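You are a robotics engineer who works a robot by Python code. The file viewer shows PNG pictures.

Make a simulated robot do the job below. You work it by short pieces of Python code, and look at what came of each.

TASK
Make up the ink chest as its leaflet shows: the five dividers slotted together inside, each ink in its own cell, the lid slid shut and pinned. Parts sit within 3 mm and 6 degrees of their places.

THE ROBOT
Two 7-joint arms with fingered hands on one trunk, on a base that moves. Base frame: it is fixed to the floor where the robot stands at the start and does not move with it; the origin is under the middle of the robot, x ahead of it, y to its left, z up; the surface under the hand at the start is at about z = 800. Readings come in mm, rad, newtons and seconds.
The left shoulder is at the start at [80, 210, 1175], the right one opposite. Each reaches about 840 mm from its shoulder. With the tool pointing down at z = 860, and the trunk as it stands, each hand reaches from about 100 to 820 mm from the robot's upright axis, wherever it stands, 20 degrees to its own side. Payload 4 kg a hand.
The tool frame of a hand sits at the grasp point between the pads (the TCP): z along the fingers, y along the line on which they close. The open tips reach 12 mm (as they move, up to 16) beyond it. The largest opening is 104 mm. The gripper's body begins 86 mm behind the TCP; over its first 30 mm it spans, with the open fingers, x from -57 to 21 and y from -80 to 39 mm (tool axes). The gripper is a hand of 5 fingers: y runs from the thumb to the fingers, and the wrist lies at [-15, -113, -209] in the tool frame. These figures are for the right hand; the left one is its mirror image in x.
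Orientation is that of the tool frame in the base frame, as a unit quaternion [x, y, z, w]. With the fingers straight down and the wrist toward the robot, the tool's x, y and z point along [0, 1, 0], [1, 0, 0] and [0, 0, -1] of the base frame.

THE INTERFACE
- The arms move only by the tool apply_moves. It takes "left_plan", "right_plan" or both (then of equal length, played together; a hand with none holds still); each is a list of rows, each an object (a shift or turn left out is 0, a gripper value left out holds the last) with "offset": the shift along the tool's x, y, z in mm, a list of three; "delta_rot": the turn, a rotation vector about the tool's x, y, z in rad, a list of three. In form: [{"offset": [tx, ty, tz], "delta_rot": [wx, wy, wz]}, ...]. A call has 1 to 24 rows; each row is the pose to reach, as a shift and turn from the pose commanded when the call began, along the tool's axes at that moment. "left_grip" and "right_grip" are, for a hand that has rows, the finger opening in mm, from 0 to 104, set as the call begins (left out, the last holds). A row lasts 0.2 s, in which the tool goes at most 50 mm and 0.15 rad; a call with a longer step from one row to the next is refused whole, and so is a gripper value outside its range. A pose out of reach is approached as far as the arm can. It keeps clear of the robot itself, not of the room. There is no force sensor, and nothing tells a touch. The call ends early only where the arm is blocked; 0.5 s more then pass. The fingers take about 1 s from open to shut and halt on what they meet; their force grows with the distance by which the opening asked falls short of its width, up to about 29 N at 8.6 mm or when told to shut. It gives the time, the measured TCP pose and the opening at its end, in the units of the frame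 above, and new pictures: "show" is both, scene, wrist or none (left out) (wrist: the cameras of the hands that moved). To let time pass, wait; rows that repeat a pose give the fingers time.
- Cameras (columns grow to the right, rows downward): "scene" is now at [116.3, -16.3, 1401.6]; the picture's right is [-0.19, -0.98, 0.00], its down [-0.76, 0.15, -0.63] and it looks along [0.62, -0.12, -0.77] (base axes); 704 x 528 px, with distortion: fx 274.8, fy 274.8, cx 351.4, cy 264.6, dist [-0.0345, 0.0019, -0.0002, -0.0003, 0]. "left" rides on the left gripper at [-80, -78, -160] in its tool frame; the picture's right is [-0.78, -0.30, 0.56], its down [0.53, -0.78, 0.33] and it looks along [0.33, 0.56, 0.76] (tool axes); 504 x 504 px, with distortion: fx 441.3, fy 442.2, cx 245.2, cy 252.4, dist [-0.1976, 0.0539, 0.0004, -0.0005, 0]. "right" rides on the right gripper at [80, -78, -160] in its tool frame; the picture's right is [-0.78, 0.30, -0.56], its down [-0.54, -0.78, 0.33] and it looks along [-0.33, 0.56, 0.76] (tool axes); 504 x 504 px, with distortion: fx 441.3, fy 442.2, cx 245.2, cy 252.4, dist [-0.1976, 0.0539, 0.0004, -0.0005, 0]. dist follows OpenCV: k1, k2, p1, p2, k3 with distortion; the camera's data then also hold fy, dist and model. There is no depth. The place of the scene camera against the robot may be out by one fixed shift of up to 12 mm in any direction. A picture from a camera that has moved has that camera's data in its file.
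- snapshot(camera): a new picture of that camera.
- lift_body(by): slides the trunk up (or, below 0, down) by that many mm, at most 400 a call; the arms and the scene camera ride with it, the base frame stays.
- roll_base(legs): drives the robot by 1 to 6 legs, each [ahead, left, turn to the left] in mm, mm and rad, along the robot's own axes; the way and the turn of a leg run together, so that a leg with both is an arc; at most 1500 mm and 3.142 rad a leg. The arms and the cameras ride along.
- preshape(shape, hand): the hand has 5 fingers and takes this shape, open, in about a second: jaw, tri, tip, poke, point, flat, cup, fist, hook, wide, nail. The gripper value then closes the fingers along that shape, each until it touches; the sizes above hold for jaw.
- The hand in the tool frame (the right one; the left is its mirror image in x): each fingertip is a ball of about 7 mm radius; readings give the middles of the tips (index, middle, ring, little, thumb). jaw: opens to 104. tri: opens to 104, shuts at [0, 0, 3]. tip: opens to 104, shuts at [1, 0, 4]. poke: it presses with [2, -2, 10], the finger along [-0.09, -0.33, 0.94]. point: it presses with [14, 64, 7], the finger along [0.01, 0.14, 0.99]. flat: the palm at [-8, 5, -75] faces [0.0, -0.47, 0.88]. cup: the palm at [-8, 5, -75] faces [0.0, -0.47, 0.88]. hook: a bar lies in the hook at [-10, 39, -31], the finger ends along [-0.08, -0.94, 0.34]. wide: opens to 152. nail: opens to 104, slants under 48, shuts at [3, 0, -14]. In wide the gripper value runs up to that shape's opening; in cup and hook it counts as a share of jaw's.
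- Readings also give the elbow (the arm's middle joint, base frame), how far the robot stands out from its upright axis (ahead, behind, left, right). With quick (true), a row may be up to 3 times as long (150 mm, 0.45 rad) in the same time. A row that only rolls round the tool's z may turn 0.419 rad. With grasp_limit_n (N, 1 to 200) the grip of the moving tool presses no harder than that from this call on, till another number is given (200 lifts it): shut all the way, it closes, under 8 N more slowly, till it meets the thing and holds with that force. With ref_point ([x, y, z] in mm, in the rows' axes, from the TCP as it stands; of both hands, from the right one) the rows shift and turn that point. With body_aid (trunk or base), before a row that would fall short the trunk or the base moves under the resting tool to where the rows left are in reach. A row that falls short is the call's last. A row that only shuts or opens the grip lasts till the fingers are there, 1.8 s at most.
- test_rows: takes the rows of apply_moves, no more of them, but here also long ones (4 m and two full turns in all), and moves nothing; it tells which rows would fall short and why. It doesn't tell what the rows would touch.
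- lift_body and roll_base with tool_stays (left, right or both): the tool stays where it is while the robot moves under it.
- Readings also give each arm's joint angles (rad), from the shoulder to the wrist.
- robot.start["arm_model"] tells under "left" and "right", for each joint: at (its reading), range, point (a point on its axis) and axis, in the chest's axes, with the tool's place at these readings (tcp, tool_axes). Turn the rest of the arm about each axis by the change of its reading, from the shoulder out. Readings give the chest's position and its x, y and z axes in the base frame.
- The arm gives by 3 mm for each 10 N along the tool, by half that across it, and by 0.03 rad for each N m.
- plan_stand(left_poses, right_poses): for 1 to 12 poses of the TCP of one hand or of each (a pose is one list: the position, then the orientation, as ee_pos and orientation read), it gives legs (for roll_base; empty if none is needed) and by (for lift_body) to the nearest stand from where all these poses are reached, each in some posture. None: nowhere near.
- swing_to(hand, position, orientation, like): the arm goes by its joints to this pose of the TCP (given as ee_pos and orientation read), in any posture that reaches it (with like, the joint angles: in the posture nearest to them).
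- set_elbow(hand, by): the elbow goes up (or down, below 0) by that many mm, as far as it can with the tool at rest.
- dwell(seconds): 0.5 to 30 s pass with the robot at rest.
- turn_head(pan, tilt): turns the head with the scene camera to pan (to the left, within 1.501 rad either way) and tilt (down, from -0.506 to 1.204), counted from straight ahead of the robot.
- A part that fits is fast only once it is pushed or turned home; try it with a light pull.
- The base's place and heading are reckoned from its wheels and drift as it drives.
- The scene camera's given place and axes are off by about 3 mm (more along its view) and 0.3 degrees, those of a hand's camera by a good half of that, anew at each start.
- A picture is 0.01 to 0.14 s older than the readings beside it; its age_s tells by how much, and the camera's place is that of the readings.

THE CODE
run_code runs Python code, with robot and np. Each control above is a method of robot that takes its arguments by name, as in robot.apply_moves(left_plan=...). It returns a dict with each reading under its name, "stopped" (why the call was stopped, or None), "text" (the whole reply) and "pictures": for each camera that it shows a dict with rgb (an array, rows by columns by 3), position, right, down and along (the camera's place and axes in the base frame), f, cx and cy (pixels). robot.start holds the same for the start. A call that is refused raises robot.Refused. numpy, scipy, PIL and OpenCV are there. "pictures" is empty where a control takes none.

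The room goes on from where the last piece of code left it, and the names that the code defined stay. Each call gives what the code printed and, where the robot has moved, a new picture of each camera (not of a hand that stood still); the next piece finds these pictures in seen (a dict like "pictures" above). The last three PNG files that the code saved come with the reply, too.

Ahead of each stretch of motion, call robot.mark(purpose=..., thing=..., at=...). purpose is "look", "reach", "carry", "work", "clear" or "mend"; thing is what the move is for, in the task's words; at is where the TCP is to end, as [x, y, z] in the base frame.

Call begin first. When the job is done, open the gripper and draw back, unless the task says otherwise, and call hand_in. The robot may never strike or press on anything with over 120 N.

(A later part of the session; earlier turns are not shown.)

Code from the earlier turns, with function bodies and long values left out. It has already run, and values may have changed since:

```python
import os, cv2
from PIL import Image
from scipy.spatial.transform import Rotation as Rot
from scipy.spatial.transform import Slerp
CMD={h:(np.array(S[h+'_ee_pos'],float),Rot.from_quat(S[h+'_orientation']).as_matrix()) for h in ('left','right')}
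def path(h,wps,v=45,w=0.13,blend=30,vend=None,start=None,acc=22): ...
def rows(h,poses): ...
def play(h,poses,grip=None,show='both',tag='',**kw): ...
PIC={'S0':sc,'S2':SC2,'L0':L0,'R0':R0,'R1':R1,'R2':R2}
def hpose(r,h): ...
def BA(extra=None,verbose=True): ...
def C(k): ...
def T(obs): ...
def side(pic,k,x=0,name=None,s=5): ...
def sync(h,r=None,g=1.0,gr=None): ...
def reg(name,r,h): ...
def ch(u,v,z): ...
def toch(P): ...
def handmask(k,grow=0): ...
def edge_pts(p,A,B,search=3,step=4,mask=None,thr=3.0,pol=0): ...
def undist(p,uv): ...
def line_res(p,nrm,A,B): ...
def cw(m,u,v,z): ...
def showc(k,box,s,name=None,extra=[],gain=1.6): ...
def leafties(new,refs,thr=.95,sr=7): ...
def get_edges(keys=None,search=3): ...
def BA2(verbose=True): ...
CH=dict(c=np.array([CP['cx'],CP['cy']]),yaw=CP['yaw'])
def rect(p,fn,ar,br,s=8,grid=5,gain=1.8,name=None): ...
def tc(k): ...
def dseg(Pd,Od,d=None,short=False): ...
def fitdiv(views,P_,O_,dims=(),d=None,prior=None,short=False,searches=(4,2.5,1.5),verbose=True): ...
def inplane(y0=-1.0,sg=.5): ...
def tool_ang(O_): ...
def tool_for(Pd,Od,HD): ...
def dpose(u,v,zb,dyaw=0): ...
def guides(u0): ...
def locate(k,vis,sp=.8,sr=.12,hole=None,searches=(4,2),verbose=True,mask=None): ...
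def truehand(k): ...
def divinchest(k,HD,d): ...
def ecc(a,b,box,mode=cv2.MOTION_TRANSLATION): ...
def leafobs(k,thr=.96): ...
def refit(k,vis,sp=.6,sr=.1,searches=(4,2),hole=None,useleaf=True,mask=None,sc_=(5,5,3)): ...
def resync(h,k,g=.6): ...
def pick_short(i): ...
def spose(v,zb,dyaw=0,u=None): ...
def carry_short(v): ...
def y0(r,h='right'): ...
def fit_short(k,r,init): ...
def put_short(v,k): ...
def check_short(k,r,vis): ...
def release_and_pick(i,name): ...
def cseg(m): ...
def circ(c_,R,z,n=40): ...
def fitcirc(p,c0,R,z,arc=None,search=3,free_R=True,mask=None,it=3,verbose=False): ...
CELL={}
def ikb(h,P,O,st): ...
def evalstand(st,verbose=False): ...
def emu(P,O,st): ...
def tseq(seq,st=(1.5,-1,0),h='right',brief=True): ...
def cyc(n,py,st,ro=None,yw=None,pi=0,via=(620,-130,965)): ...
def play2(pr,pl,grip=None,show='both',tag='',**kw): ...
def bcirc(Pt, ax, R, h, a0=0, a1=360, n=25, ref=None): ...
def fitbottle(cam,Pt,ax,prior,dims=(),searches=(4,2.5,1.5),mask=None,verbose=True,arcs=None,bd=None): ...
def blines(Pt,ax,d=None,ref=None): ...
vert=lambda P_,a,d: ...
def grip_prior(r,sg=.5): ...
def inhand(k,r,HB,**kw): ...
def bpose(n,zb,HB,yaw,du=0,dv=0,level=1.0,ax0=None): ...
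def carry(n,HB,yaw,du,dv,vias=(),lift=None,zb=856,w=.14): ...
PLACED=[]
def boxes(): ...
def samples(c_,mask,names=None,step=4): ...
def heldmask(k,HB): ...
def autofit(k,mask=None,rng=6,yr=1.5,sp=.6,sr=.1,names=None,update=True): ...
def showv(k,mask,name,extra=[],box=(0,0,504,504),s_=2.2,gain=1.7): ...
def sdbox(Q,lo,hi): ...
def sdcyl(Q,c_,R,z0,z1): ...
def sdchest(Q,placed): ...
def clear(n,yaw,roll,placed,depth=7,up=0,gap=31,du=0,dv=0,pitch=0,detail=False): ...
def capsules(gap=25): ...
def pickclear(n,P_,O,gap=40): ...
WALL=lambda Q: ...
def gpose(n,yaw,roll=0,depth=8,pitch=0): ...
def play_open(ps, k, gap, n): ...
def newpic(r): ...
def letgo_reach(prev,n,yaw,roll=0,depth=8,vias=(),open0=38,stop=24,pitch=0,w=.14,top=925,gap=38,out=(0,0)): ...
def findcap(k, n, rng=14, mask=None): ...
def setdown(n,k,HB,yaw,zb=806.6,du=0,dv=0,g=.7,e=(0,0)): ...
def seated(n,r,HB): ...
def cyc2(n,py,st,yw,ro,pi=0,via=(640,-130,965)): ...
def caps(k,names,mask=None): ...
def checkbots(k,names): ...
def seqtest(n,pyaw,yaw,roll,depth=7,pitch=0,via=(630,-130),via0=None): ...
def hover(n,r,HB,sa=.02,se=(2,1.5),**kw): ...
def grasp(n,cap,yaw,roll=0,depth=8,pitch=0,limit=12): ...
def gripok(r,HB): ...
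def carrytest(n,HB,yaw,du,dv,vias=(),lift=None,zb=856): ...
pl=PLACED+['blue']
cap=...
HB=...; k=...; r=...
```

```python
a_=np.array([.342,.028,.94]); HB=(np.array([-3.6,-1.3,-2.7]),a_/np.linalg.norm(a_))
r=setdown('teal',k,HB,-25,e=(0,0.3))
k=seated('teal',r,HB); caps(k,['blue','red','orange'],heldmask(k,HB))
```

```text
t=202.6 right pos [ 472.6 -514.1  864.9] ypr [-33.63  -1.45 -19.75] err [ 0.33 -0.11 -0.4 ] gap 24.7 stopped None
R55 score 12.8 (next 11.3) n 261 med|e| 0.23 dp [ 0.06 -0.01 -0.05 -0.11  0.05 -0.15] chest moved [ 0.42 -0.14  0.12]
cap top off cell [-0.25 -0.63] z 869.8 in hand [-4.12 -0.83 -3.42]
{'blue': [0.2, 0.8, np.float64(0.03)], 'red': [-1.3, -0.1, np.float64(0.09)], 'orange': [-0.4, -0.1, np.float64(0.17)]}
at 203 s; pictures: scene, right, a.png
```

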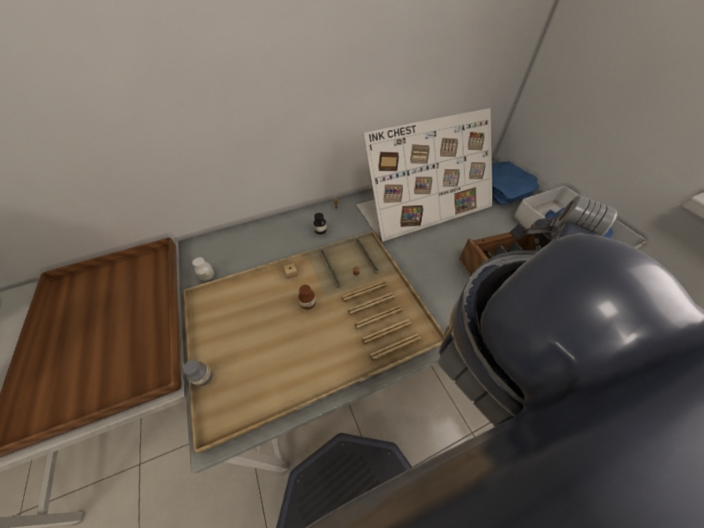

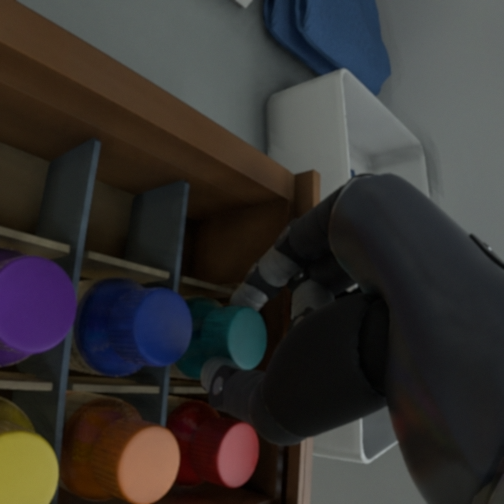

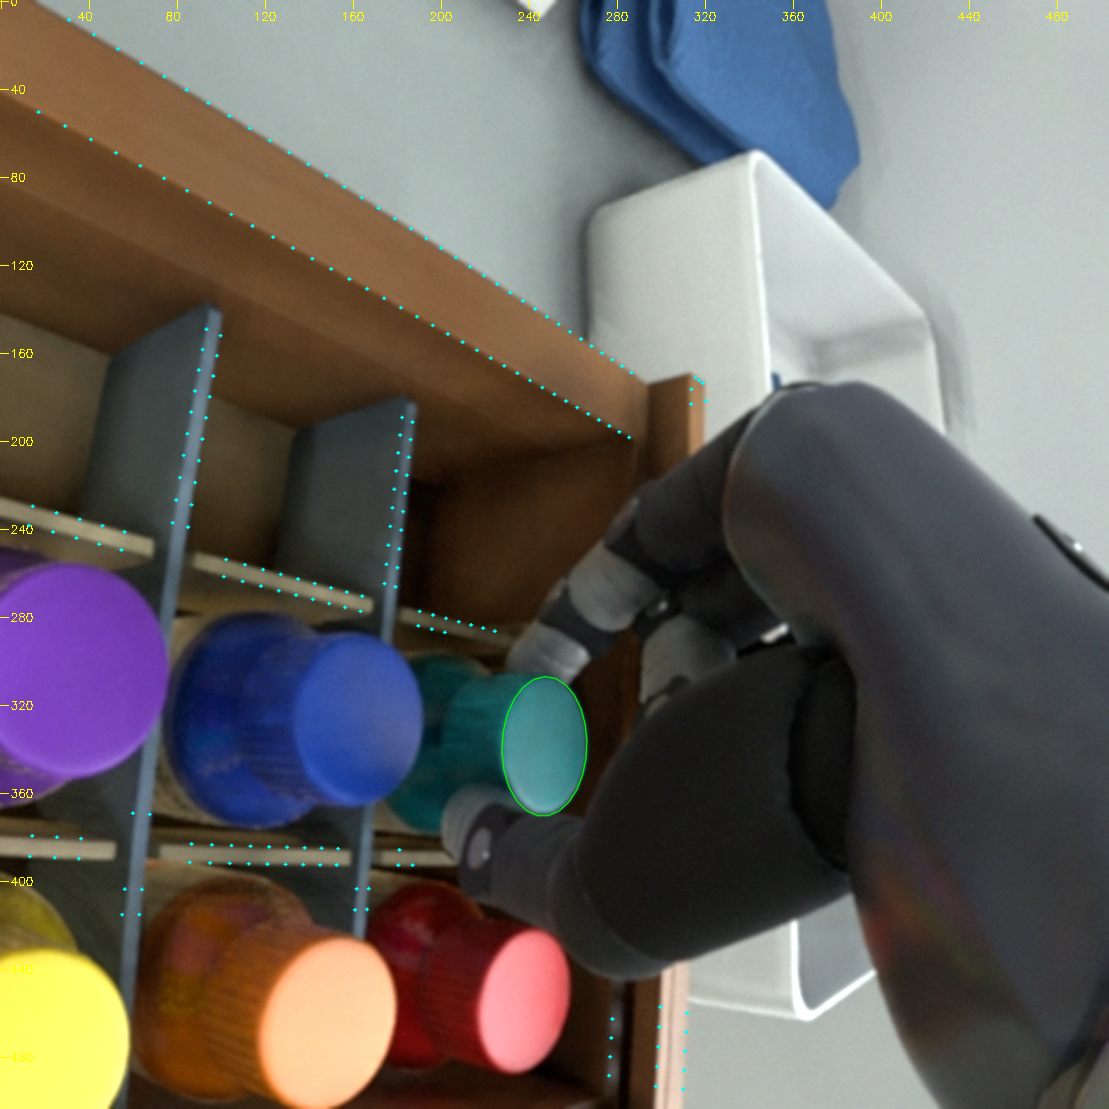

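```python
pl=PLACED+['teal']
def best(n,pl,yaws,rolls,pitches=(0,),depth=5.5,gap=31,du=0,dv=0,top=6):
    R_=[(float(round(clear(n,y,ro,pl,depth=depth,gap=gap,du=du,dv=dv,pitch=pi),1)),y,ro,pi) for y in yaws for ro in rolls for pi in pitches]
    return sorted(R_,reverse=True)[:top]
Y=range(-135,91,5); RO=(-38,-30,-20,-12,0,12,20,30,36)
print('white',best('white',pl,Y,RO,du=-1,dv=-1,top=10))
print('brown first',best('brown',pl,Y,RO,du=-1,dv=1,top=10))
print('brown last',best('brown',pl+['black','gray','white'],Y,RO,du=-1,dv=1,top=10))
print('gray',best('gray',pl+['white'],Y,RO,top=10))
print('black both',best('black',pl+['white','gray','brown'],Y,RO,top=10))
print('black one',best('black',pl+['white','gray'],Y,RO,top=10))
for py in (-15,0,15,30): print(py,seqtest('white',py,-45,36,5.5,via=(650,-130)))
```

```text
white [(-1.7, -45, 36, 0), (-2.4, -45, 30, 0), (-3.9, -40, 36, 0), (-3.9, -50, 36, 0), (-4.5, -40, 30, 0), (-4.5, -45, 20, 0), (-4.9, -50, 30, 0), (-5.5, -40, 20, 0), (-5.5, -135, 0, 0), (-5.7, -130, -12, 0)]
brown first [(-1.5, 45, -38, 0), (-1.5, -135, 36, 0), (-2.2, -135, 30, 0), (-2.4, 45, -30, 0), (-3.6, 50, -38, 0), (-3.7, 40, -38, 0), (-3.7, -130, 36, 0), (-4.4, 45, -20, 0), (-4.5, 40, -30, 0), (-4.8, -135, 20, 0)]
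brown last [(-1.5, 45, -38, 0), (-1.5, -135, 36, 0), (-2.2, -135, 30, 0), (-2.4, 45, -30, 0), (-3.6, 50, -38, 0), (-3.7, 40, -38, 0), (-3.7, -130, 36, 0), (-4.4, 45, -20, 0), (-4.5, 40, -30, 0), (-4.8, -135, 20, 0)]
gray [(5.8, -65, 30, 0), (4.8, -65, 20, 0), (4.5, -65, 36, 0), (4.3, -70, 36, 0), (4.2, -60, 36, 0), (3.9, -70, 30, 0), (3.7, -60, 30, 0), (3.5, -65, 12, 0), (2.9, -70, 20, 0), (2.4, -75, 36, 0)]
black both [(1.5, 65, 0, 0), (1.3, -65, 0, 0), (1.2, -55, 30, 0), (1.2, -115, 0, 0), (1.2, -120, 12, 0), (1.1, 60, -12, 0), (1.1, -60, 12, 0), (0.9, 60, -20, 0), (0.9, -60, 20, 0), (0.9, -120, 20, 0)]
black one [(5.8, -65, 30, 0), (4.8, -65, 20, 0), (4.5, -65, 36, 0), (4.3, -70, 36, 0), (4.2, -60, 36, 0), (3.9, -70, 30, 0), (3.7, -60, 30, 0), (3.5, -65, 12, 0), (2.9, -70, 20, 0), (2.4, -75, 36, 0)]
-15 (66.2, 'every row is in reach')
0 (65.5, 'every row is in reach')
15 (71.1, 'every row is in reach')
30 (78.0, 'every row is in reach')
at 203 s; pictures: scene
```

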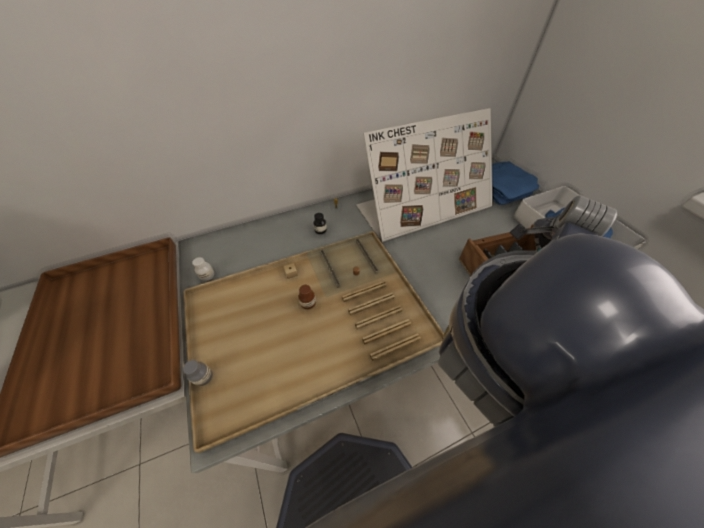

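```python
r=letgo_reach('teal','white',0,36,6.5,vias=[(640,-150)],open0=32)
if r:
    k=newpic(r); cap=findcap(k,'white'); print(r['right_elbow'])
```

```text
clearance at pick 64.8
t=203.9 right pos [ 472.8 -513.2  864.1] ypr [-33.66  -1.6  -19.8 ] err [ 0.53  0.79 -1.2 ] gap 34.4 stopped None
t=205.2 right pos [ 478.  -506.7  921.5] ypr [-33.72  -1.63 -19.38] err [ 1.21 -2.51 -2.75] gap 35.2 stopped None
t=210.5 right pos [826.1 295.7 887.6] ypr [ 0.03  0.18 35.92] err [-0.1  -1.08  5.37] gap 37.8 stopped None
white cap at [829.95 301.17] moved [3.95 2.63] score 2.80 res 0.10
[478.7, -3.4, 950.6]
at 211 s; pictures: scene, right, b.png
```

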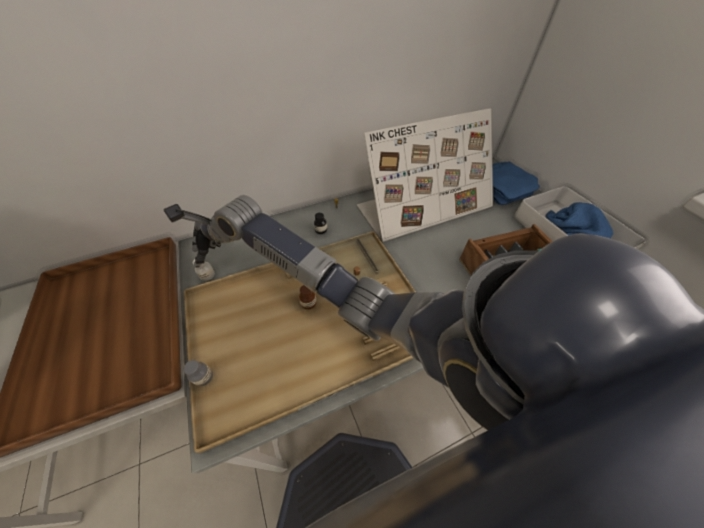

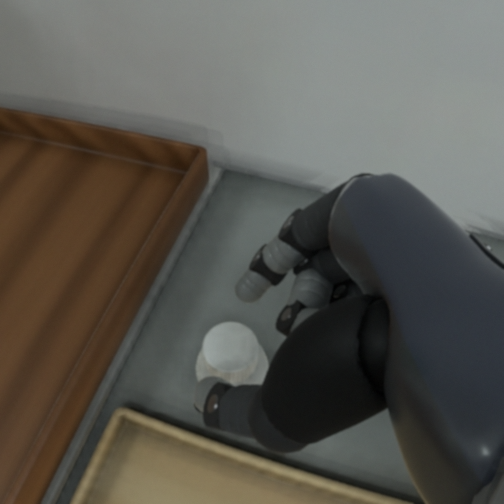

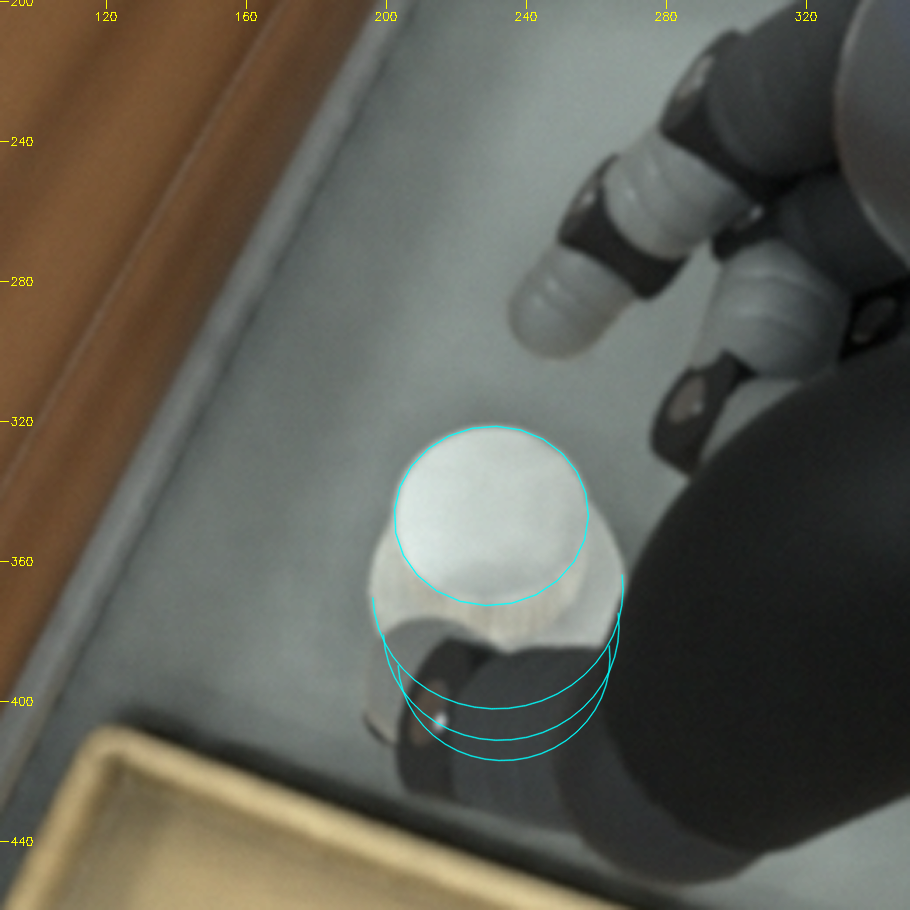

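```python
r,k,HB=grasp('white',cap,0,36,6)
print(gripok(r,HB),r['right_elbow'])
```

```text
t=211.5 right pos [831.2 299.3 857.3] ypr [ 0.08  0.02 35.92] err [ 1.05 -0.11 -1.43] gap 37.8 stopped None
t=213.0 right pos [831.3 299.1 857.8] ypr [ 0.03  0.18 35.92] err [ 1.15 -0.31 -0.93] gap 21.7 stopped None
[[-0.8, 18.6, 3.4], [-9.8, -2.8, -52.7], [-24.6, -6.9, -60.0], [-36.4, -6.8, -65.5], [0.5, -16.8, 2.7]]
None -0.18/0.20(27) sd [0.26 0.25 0.5  0.54 0.54]
expected [ 4.32 -1.34 -2.43] [-0.59 -0.    0.81] fit [ 3.35  0.92 -2.08] [-0.59 -0.01  0.81]
tips apart 35.4 depth 6.2 off [0.14 0.04 0.1 ]
True [473.4, -0.2, 948.5]
at 213 s; pictures: scene, right, c.png
```

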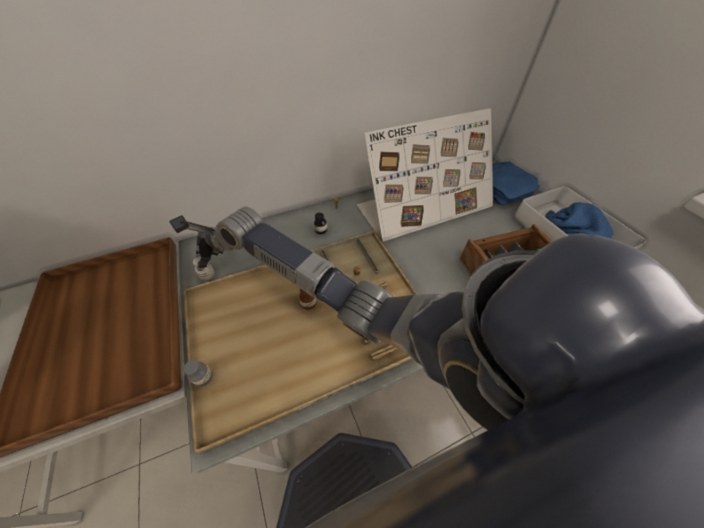

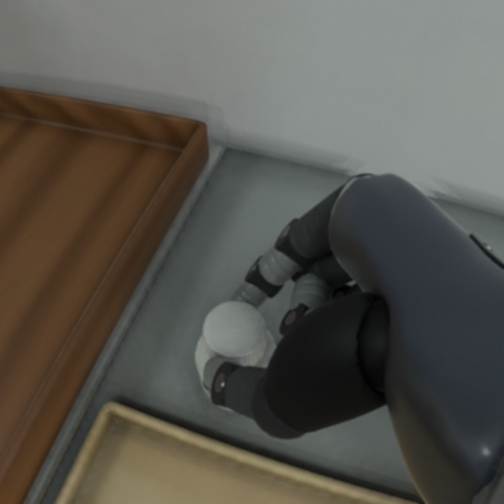

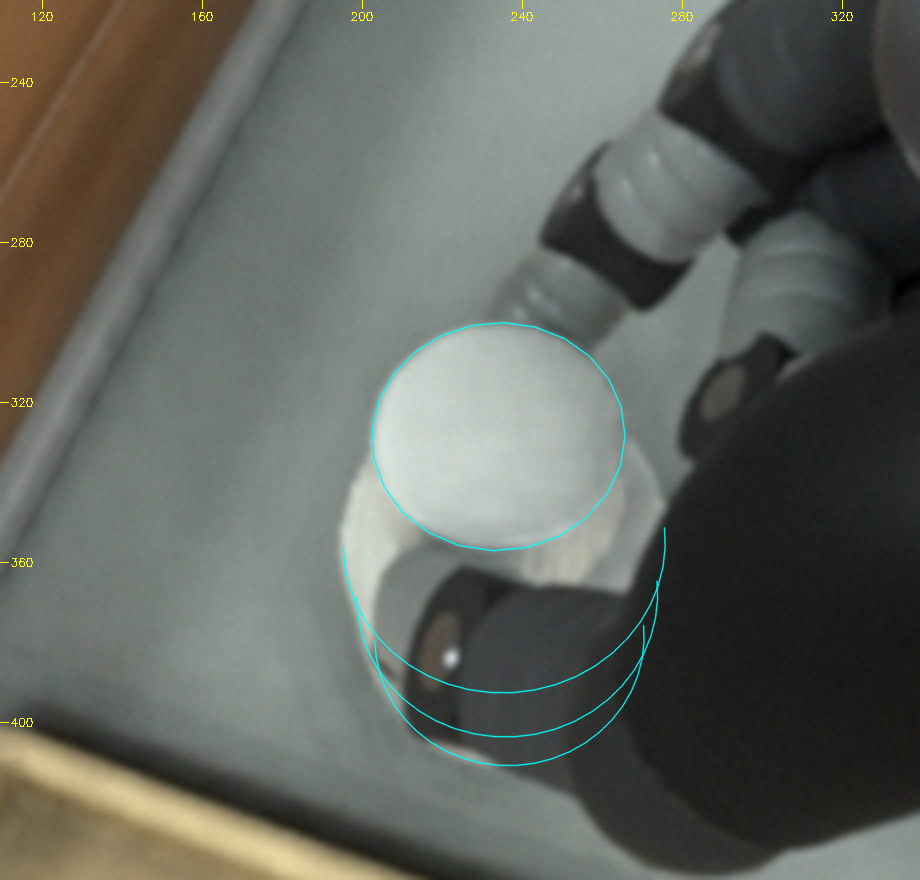

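```python
kg=k
t=carrytest('white',HB,-45,-3,-3,lift=(-8,-8)); print(t)
r=carry('white',HB,-45,-3,-3,vias=[] if 'every' in t else [(680,-130)],lift=(-8,-8))
if r:
    k,HB=hover('white',r,HB)
    A=[cv2.resize(PIC[q]['rgb'][280:430,170:300],None,fx=4,fy=4,interpolation=cv2.INTER_CUBIC) for q in (kg,k)]
    Image.fromarray(np.hstack(A)).save('c.png')
```

```text
every row is in reach
t=218.7 right pos [ 534.9 -382.4  912.9] ypr [-53.7    0.35  36.18] err [-0.05  0.91 -1.94] gap 21.8 stopped None
None -0.03/0.15(26) sd [0.29 0.28 0.58 0.93 0.91]
in hand [ 3.89  1.51 -2.15] [-0.59 -0.03  0.81] turned 1.1
R58 score 11.5 (next 11.0) n 105 med|e| 0.38 dp [ 0.02  1.29  1.77  0.07  0.09 -0.06] chest moved [0.88 1.56 0.14]
bottom off cell [-4.   -3.61] z 852.4 top off [-2.93 -4.44]
at 219 s; pictures: scene, right, a.png, b.png, c.png
```

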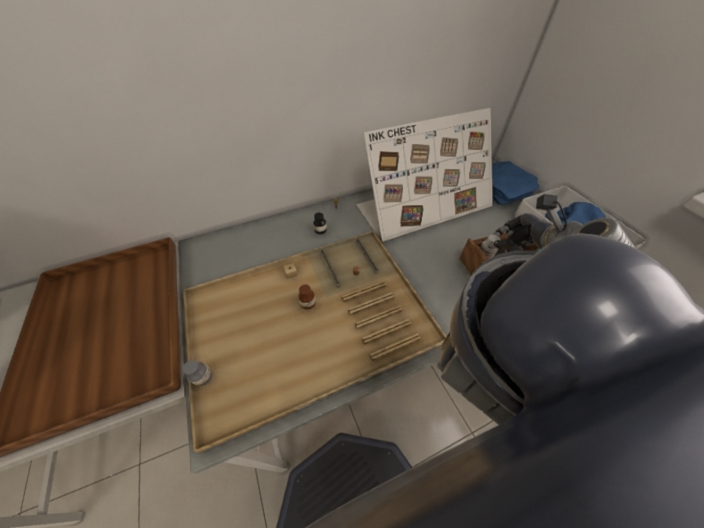

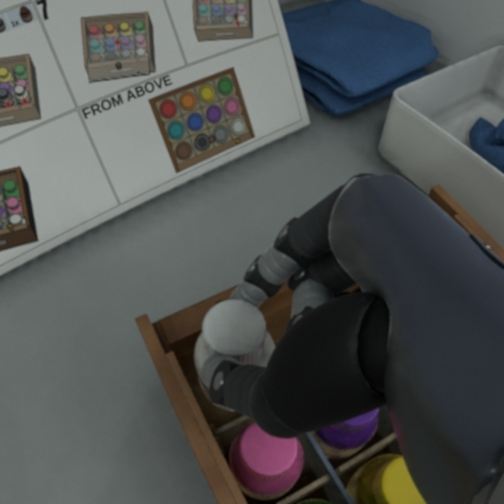

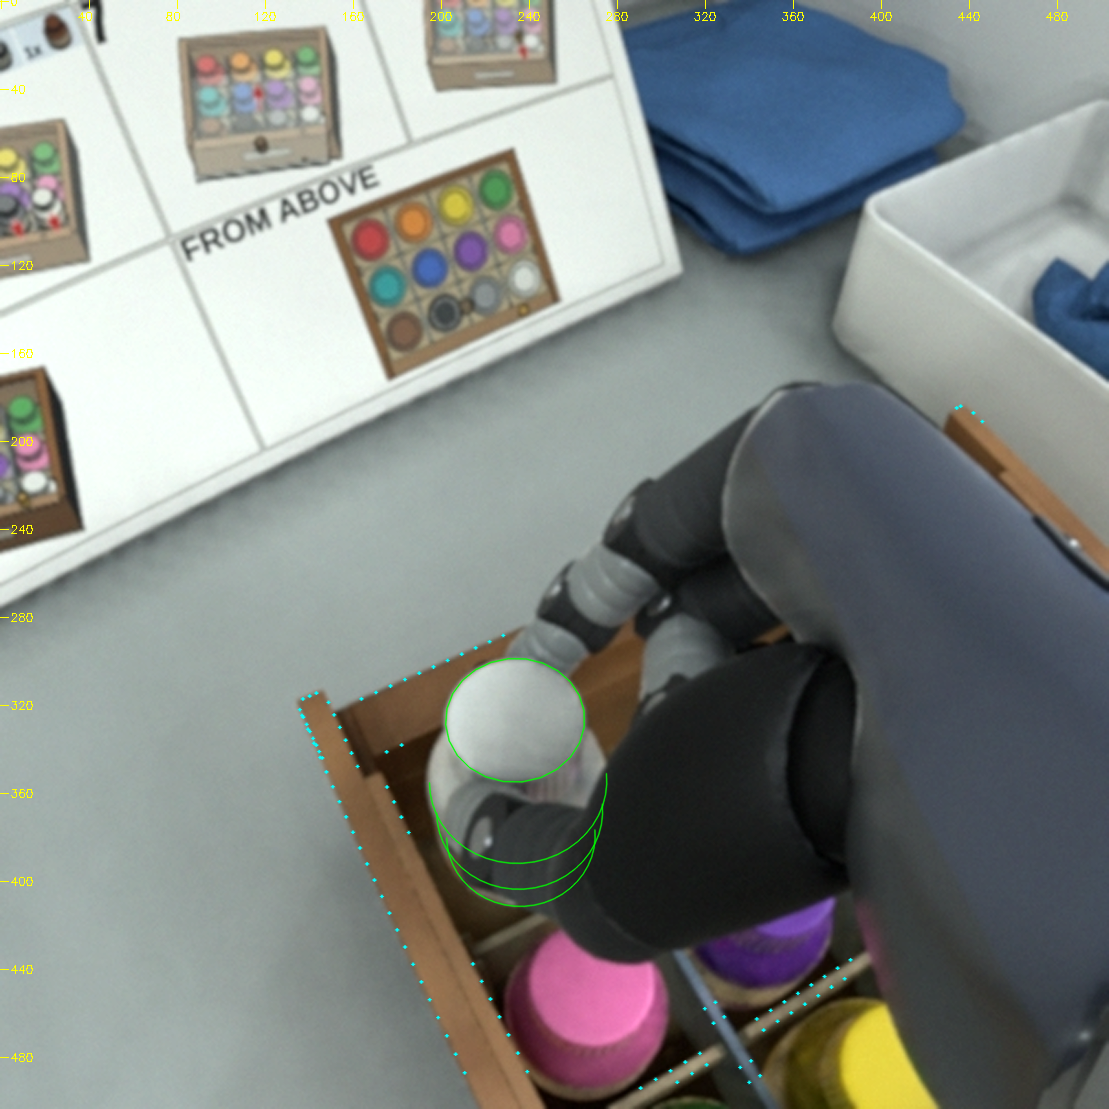

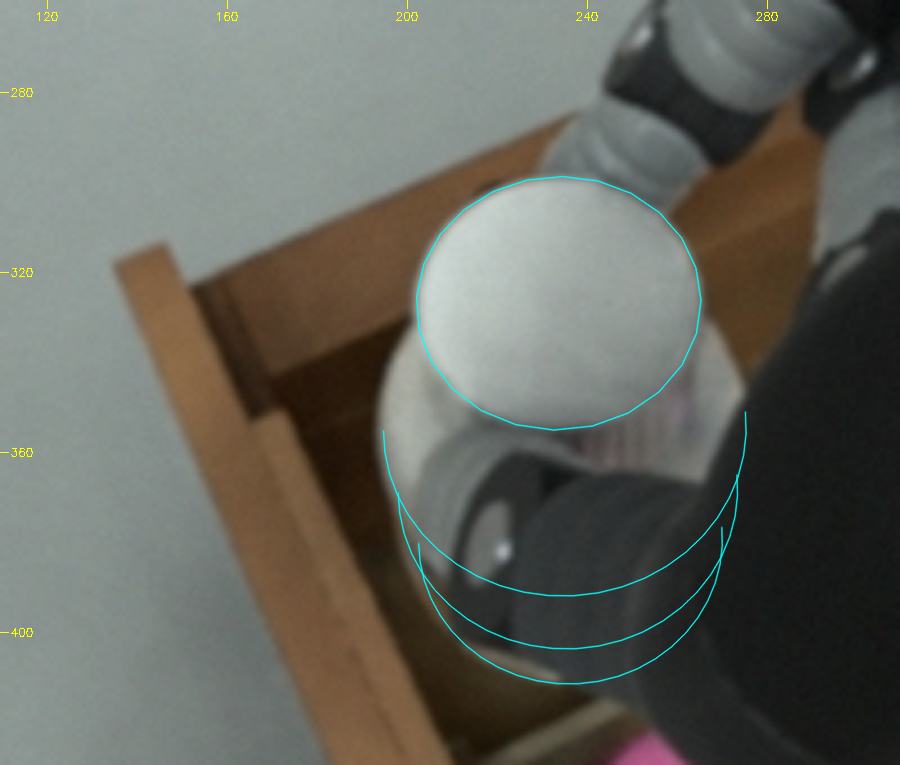

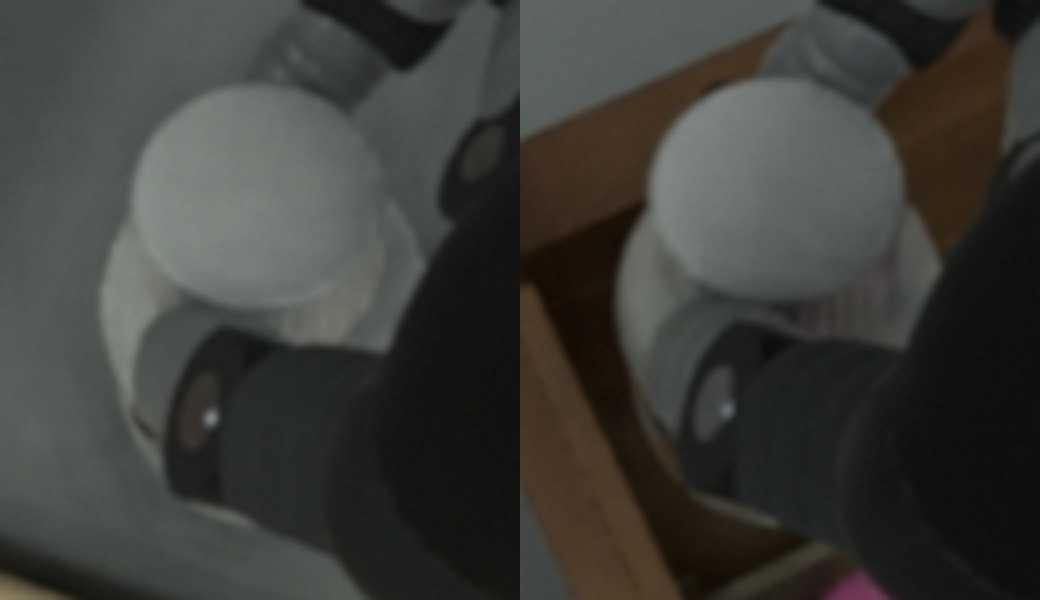

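```python
mk=heldmask(k,HB); caps(k,['pink'],mk); print(CH, truehand(k)[0], r['right_ee_pos'] if 'right_ee_pos' in r else [a for a in r])
print(fitcirc(C(k),ch(*CELL['pink'],869.3),13.7,869.3,free_R=True,mask=mk,search=3))
```

```text
{'pink': [0.9, 0.6, np.float64(0.03)]}
{'c': array([ 480.09, -442.46]), 'yaw': np.float64(-8.732105532043315)} [ 534.87 -382.81  910.8 ] [534.9, -382.4, 912.9]
(array([ 494.28, -371.02]), np.float64(13.540506226346803), np.float64(0.03600284879957627))
at 219 s; pictures: none, as the robot has not moved
```

```python
a_=np.array([-.59,-.015,.807]); HB=(np.array([3.8,1.4,-2.15]),a_/np.linalg.norm(a_))
r=setdown('white',k,HB,-45,zb=806.1,du=-1,dv=-1,e=(-.3,-.3))
k=seated('white',r,HB); caps(k,['pink'],heldmask(k,HB)); print(r['right_fingertips'])
```

```text
t=220.3 right pos [ 537.7 -380.2  864.4] ypr [-53.71   1.07  36.06] err [ 0.25 -0.44 -0.2 ] gap 21.8 stopped None
R59 score 11.9 (next 9.0) n 157 med|e| 0.30 dp [-0.   -0.11 -0.15  0.14  0.   -0.  ] chest moved [ 0.35 -1.07 -0.1 ]
cap top off cell [-0.91 -0.55] z 869.1 in hand [ 3.99  1.48 -2.41]
{'pink': None}
[[-0.8, 18.6, 3.4], [-7.9, -2.1, -58.2], [-25.2, -3.5, -65.8], [-37.1, -5.2, -70.0], [0.5, -16.8, 2.7]]
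at 220 s; pictures: scene, right, a.png
```

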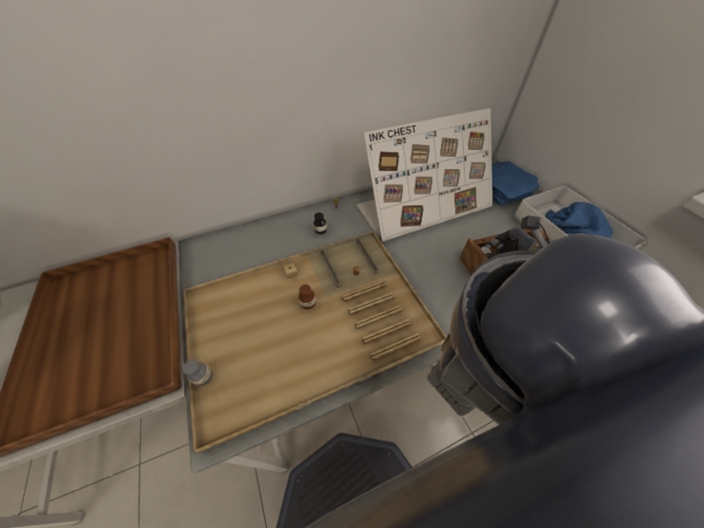

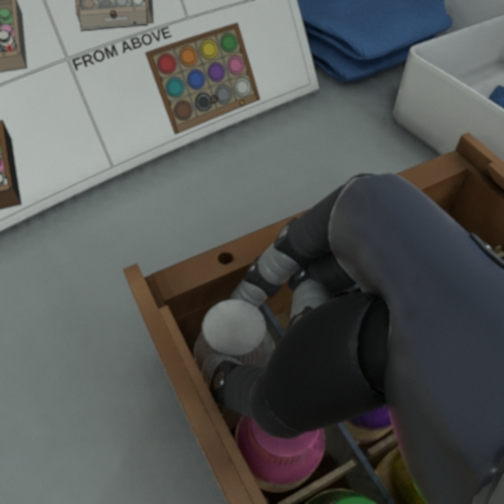

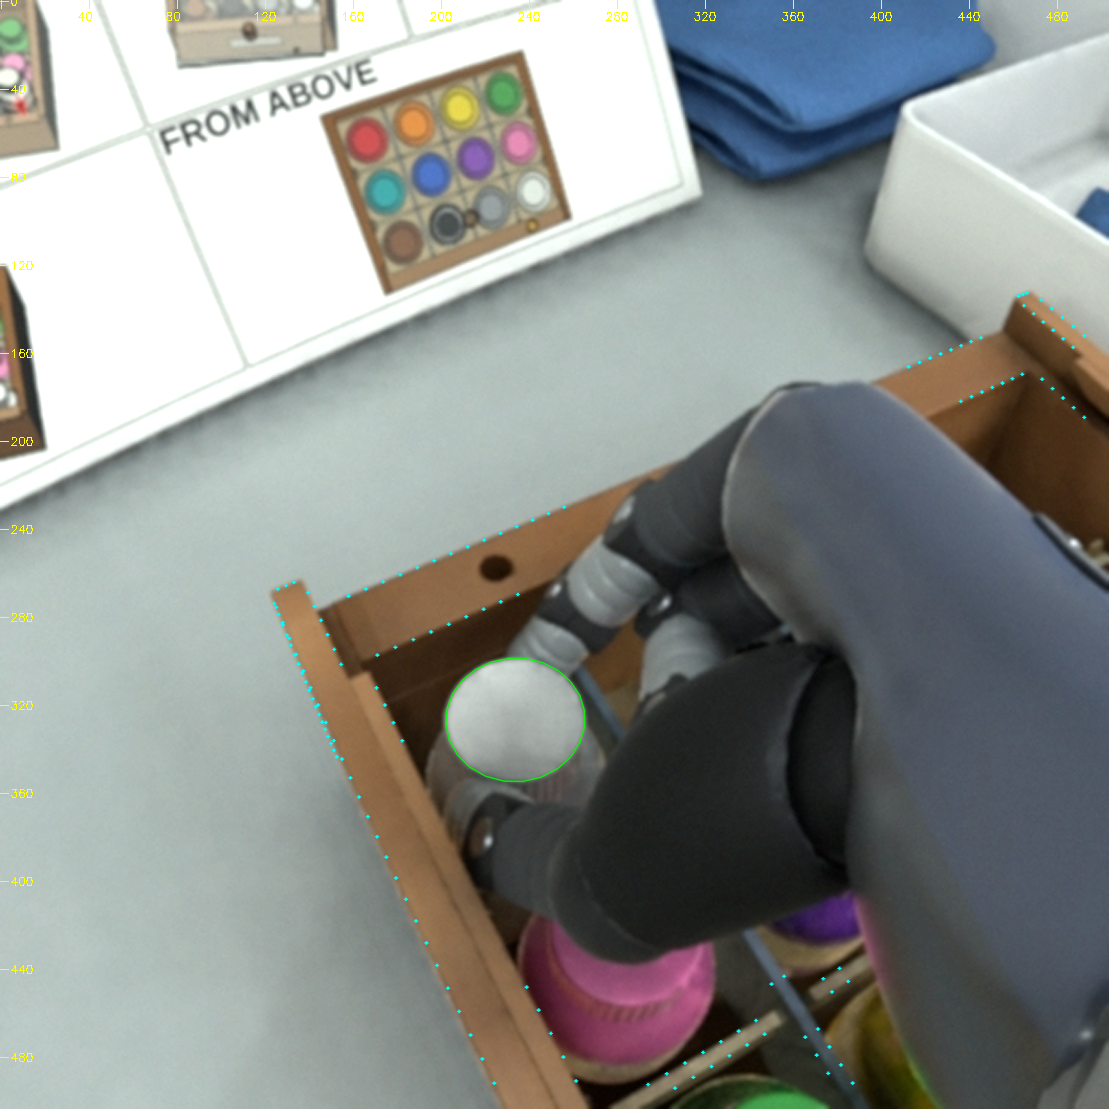

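```python
def letgo_reach(prev,n,yaw,roll=0,depth=8,vias=(),open0=38,stop=24,pitch=0,w=.14,top=925,gap=38,side=(0,0),dry=False):
    G,O=gpose(n,yaw,roll,depth,pitch); p0,O0=CMD['right']; zc=top; side=np.array(side,float)
    wps=[p0+np.r_[side,24],np.r_[p0[:2]+2*side,zc]]+[np.r_[v_,zc+5] for v_ in vias]+[np.r_[G[:2],zc-5]]
    Ls=np.cumsum([0]+[np.linalg.norm((b_-a_)[:2]) for a_,b_ in zip(wps[1:-1],wps[2:])]); sl=Slerp([0,1],Rot.from_matrix([O0,O]))
    W_=[(wps[0],O0,16),(wps[1],O0)]+[(q,sl(min(1,l/Ls[-1])).as_matrix()) for q,l in zip(wps[2:],Ls[1:])]+[(G+[0,0,stop],O,25)]
    bl=([8,18]+[70]*len(vias)+[18])[-(len(W_)-1):]
    ps=path('right',W_,w=w,blend=bl); idx=np.unique(np.linspace(0,len(ps)-1,23).round().astype(int))
    t=robot.test_rows(right_plan=rows('right',[ps[i][:2] for i in idx]+[(G,O)]))['text'].split('\n')[0]
    print('clearance at pick %.1f'%pickclear(n,G,O,gap),len(ps),'rows',t[:150])
    if dry or 'every row' not in t: return None
    robot.mark(purpose='clear',thing=prev+' ink',at=wps[1].tolist())
    play('right',[(p0,O0)],grip=open0,show=None)
    if prev not in PLACED: PLACED.append(prev)
    if open0!=gap:
        m=max(next(i for i,x in enumerate(ps) if x[0][2]>p0[2]+32)+1,len(ps)-24)
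        play('right',ps[:m],show=None); ps=ps[m:]
    robot.mark(purpose='reach',thing=n+' ink',at=G.tolist())
    return play('right',ps,grip=gap,tag='reach '+n)
dch=lambda du,dv:(ch(du,dv,0)-ch(0,0,0))[:2]
for py in (50,35,20):
    for vs in ([(620,-130)],[(610,-150),(610,120)]):
        print(py,vs,end=' '); letgo_reach('white','gray',py,20,7,vias=vs,side=dch(-4,-4),dry=True)
    print(seqtest('gray',py,-65,20,via=(640,-100)))
```

```text
50 [(620, -130)] clearance at pick 168.3 21 rows every row is in reach
50 [(610, -150), (610, 120)] clearance at pick 168.3 21 rows every row is in reach
(168.3, 'every row is in reach')
35 [(620, -130)] clearance at pick 175.4 21 rows every row is in reach
35 [(610, -150), (610, 120)] clearance at pick 175.4 21 rows every row is in reach
(175.4, 'every row is in reach')
20 [(620, -130)] clearance at pick 179.4 21 rows every row is in reach
20 [(610, -150), (610, 120)] clearance at pick 179.4 21 rows every row is in reach
(179.4, 'every row is in reach')
at 220 s; pictures: scene
```

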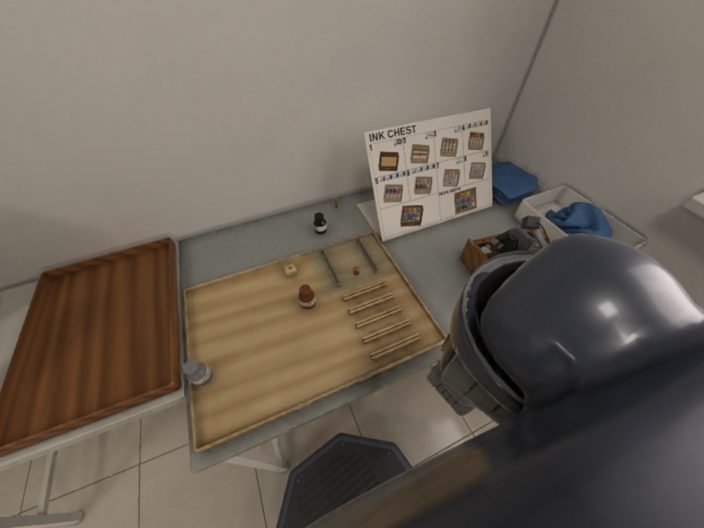

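```python
r=letgo_reach('white','gray',35,20,7,vias=[(620,-130)],side=dch(-4,-4),open0=30)
if r:
    k=newpic(r); cap=findcap(k,'gray'); print(r['right_elbow'])
```

```text
clearance at pick 175.4 21 rows every row is in reach
t=221.6 right pos [ 536.9 -380.6  865.1] ypr [-53.8    1.    35.97] err [-0.55 -0.84  0.5 ] gap 30.7 stopped None
t=223.5 right pos [ 531.9 -375.1  924.2] ypr [-52.56   0.72  36.17] err [-0.73 -0.59 -0.56] gap 30.7 stopped None
t=228.0 right pos [550.9 340.1 887.1] ypr [34.84  0.   20.14] err [ 0.39  0.55 -0.02] gap 36.8 stopped None
gray cap at [550.72 340.93] moved [0.96 0.66] score 2.70 res 0.19
[406.8, -17.8, 902.8]
at 228 s; pictures: scene, right, b.png
```

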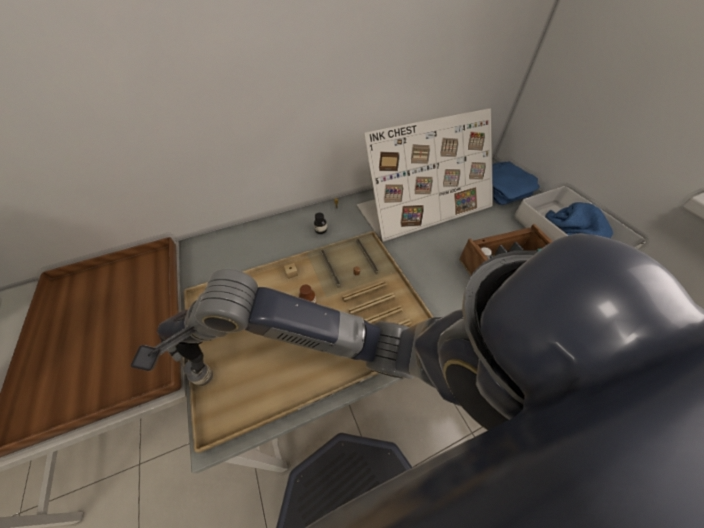

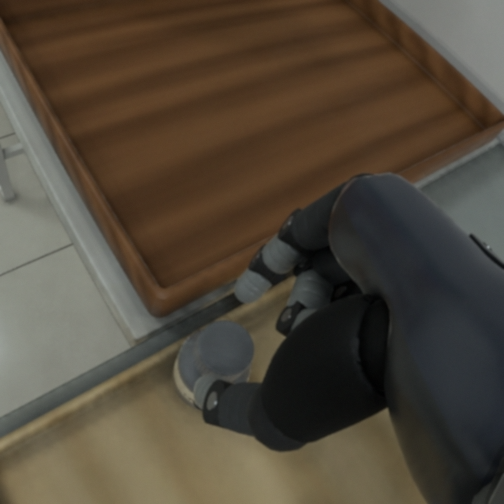

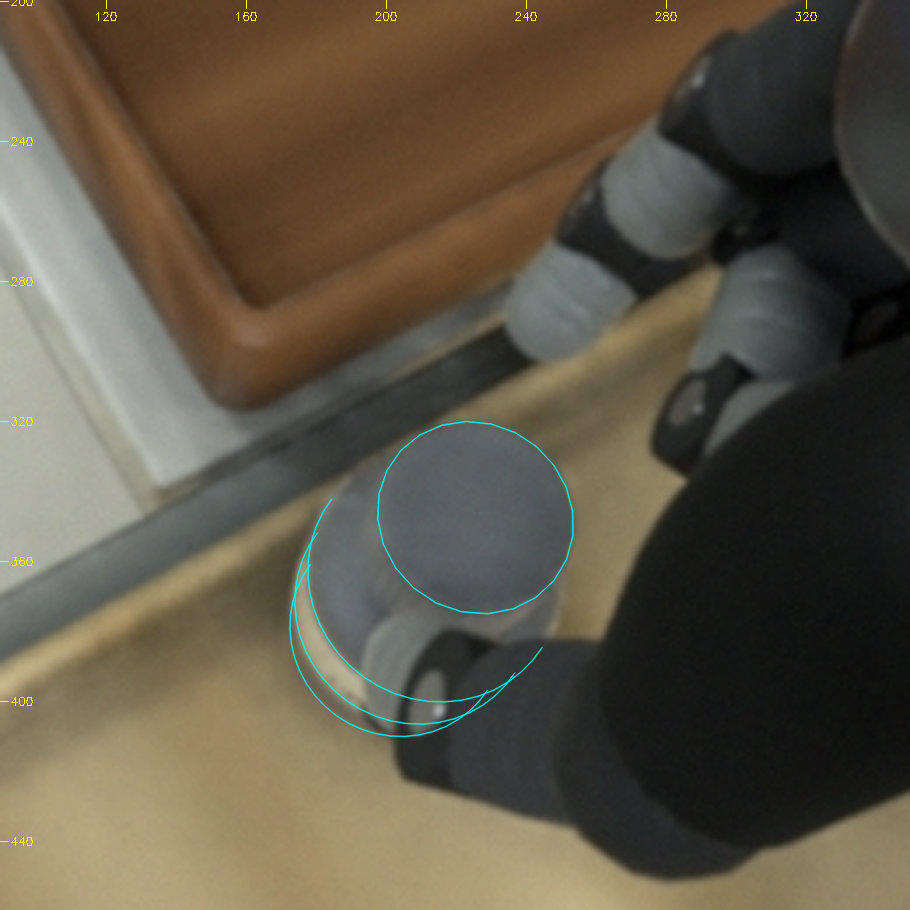

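```python
r,k,HB=grasp('gray',cap,35,20,7); print(r['right_elbow'])
if gripok(r,HB):
    vs=[(635,60),(620,-170)]
    t=carrytest('gray',HB,-65,-3,0,vs,(6,-8)); print(t)
    if 'every' in t:
        r=carry('gray',HB,-65,-3,0,vias=vs,lift=(6,-8))
        if r: k,HB=hover('gray',r,HB); print(r['right_elbow'])
```

```text
t=228.8 right pos [551.9 340.4 862.6] ypr [34.79 -0.01 20.16] err [ 0.43  0.2  -0.52] gap 36.8 stopped None
t=230.3 right pos [551.8 340.4 862.6] ypr [34.79 -0.01 20.16] err [ 0.33  0.2  -0.52] gap 24.6 stopped None
[[1.3, 20.3, 4.0], [-8.2, -4.1, -53.0], [-25.6, -8.2, -60.9], [-36.1, -7.9, -66.9], [-0.1, -16.3, 1.6]]
None 0.05/0.25(26) h1 0.12/0.16(4) h2 -0.01/0.14(4) sd [0.25 0.23 0.45 0.31 0.34]
expected [ 2.61 -0.59 -4.05] [-0.34  0.    0.94] fit [ 2.16  1.4  -4.28] [-0.34 -0.02  0.94]
[388.7, -25.6, 893.2]
tips apart 36.6 depth 7.2 off [0.86 0.72 0.32]
every row is in reach
t=236.3 right pos [ 530.1 -427.3  914.4] ypr [-73.78   0.7   19.57] err [ 0.07 -1.31  0.68] gap 24.6 stopped None
None 0.15/0.24(26) h1 0.02/0.03(4) h2 0.05/0.14(5) sd [0.28 0.26 0.53 0.32 0.36]
in hand [ 2.41  0.94 -5.29] [-0.33 -0.02  0.94] turned 0.5
R62 score 9.5 (next 7.7) n 193 med|e| 0.32 dp [-0.41  0.75  1.24  0.06 -0.03  0.04] chest moved [-0.61  0.12 -0.03]
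bottom off cell [-2.27 -0.24] z 856.2 top off [-2.16 -0.97]
[324.8, -137.2, 897.4]
at 236 s; pictures: scene, right, c.png, a.png, b.png
```

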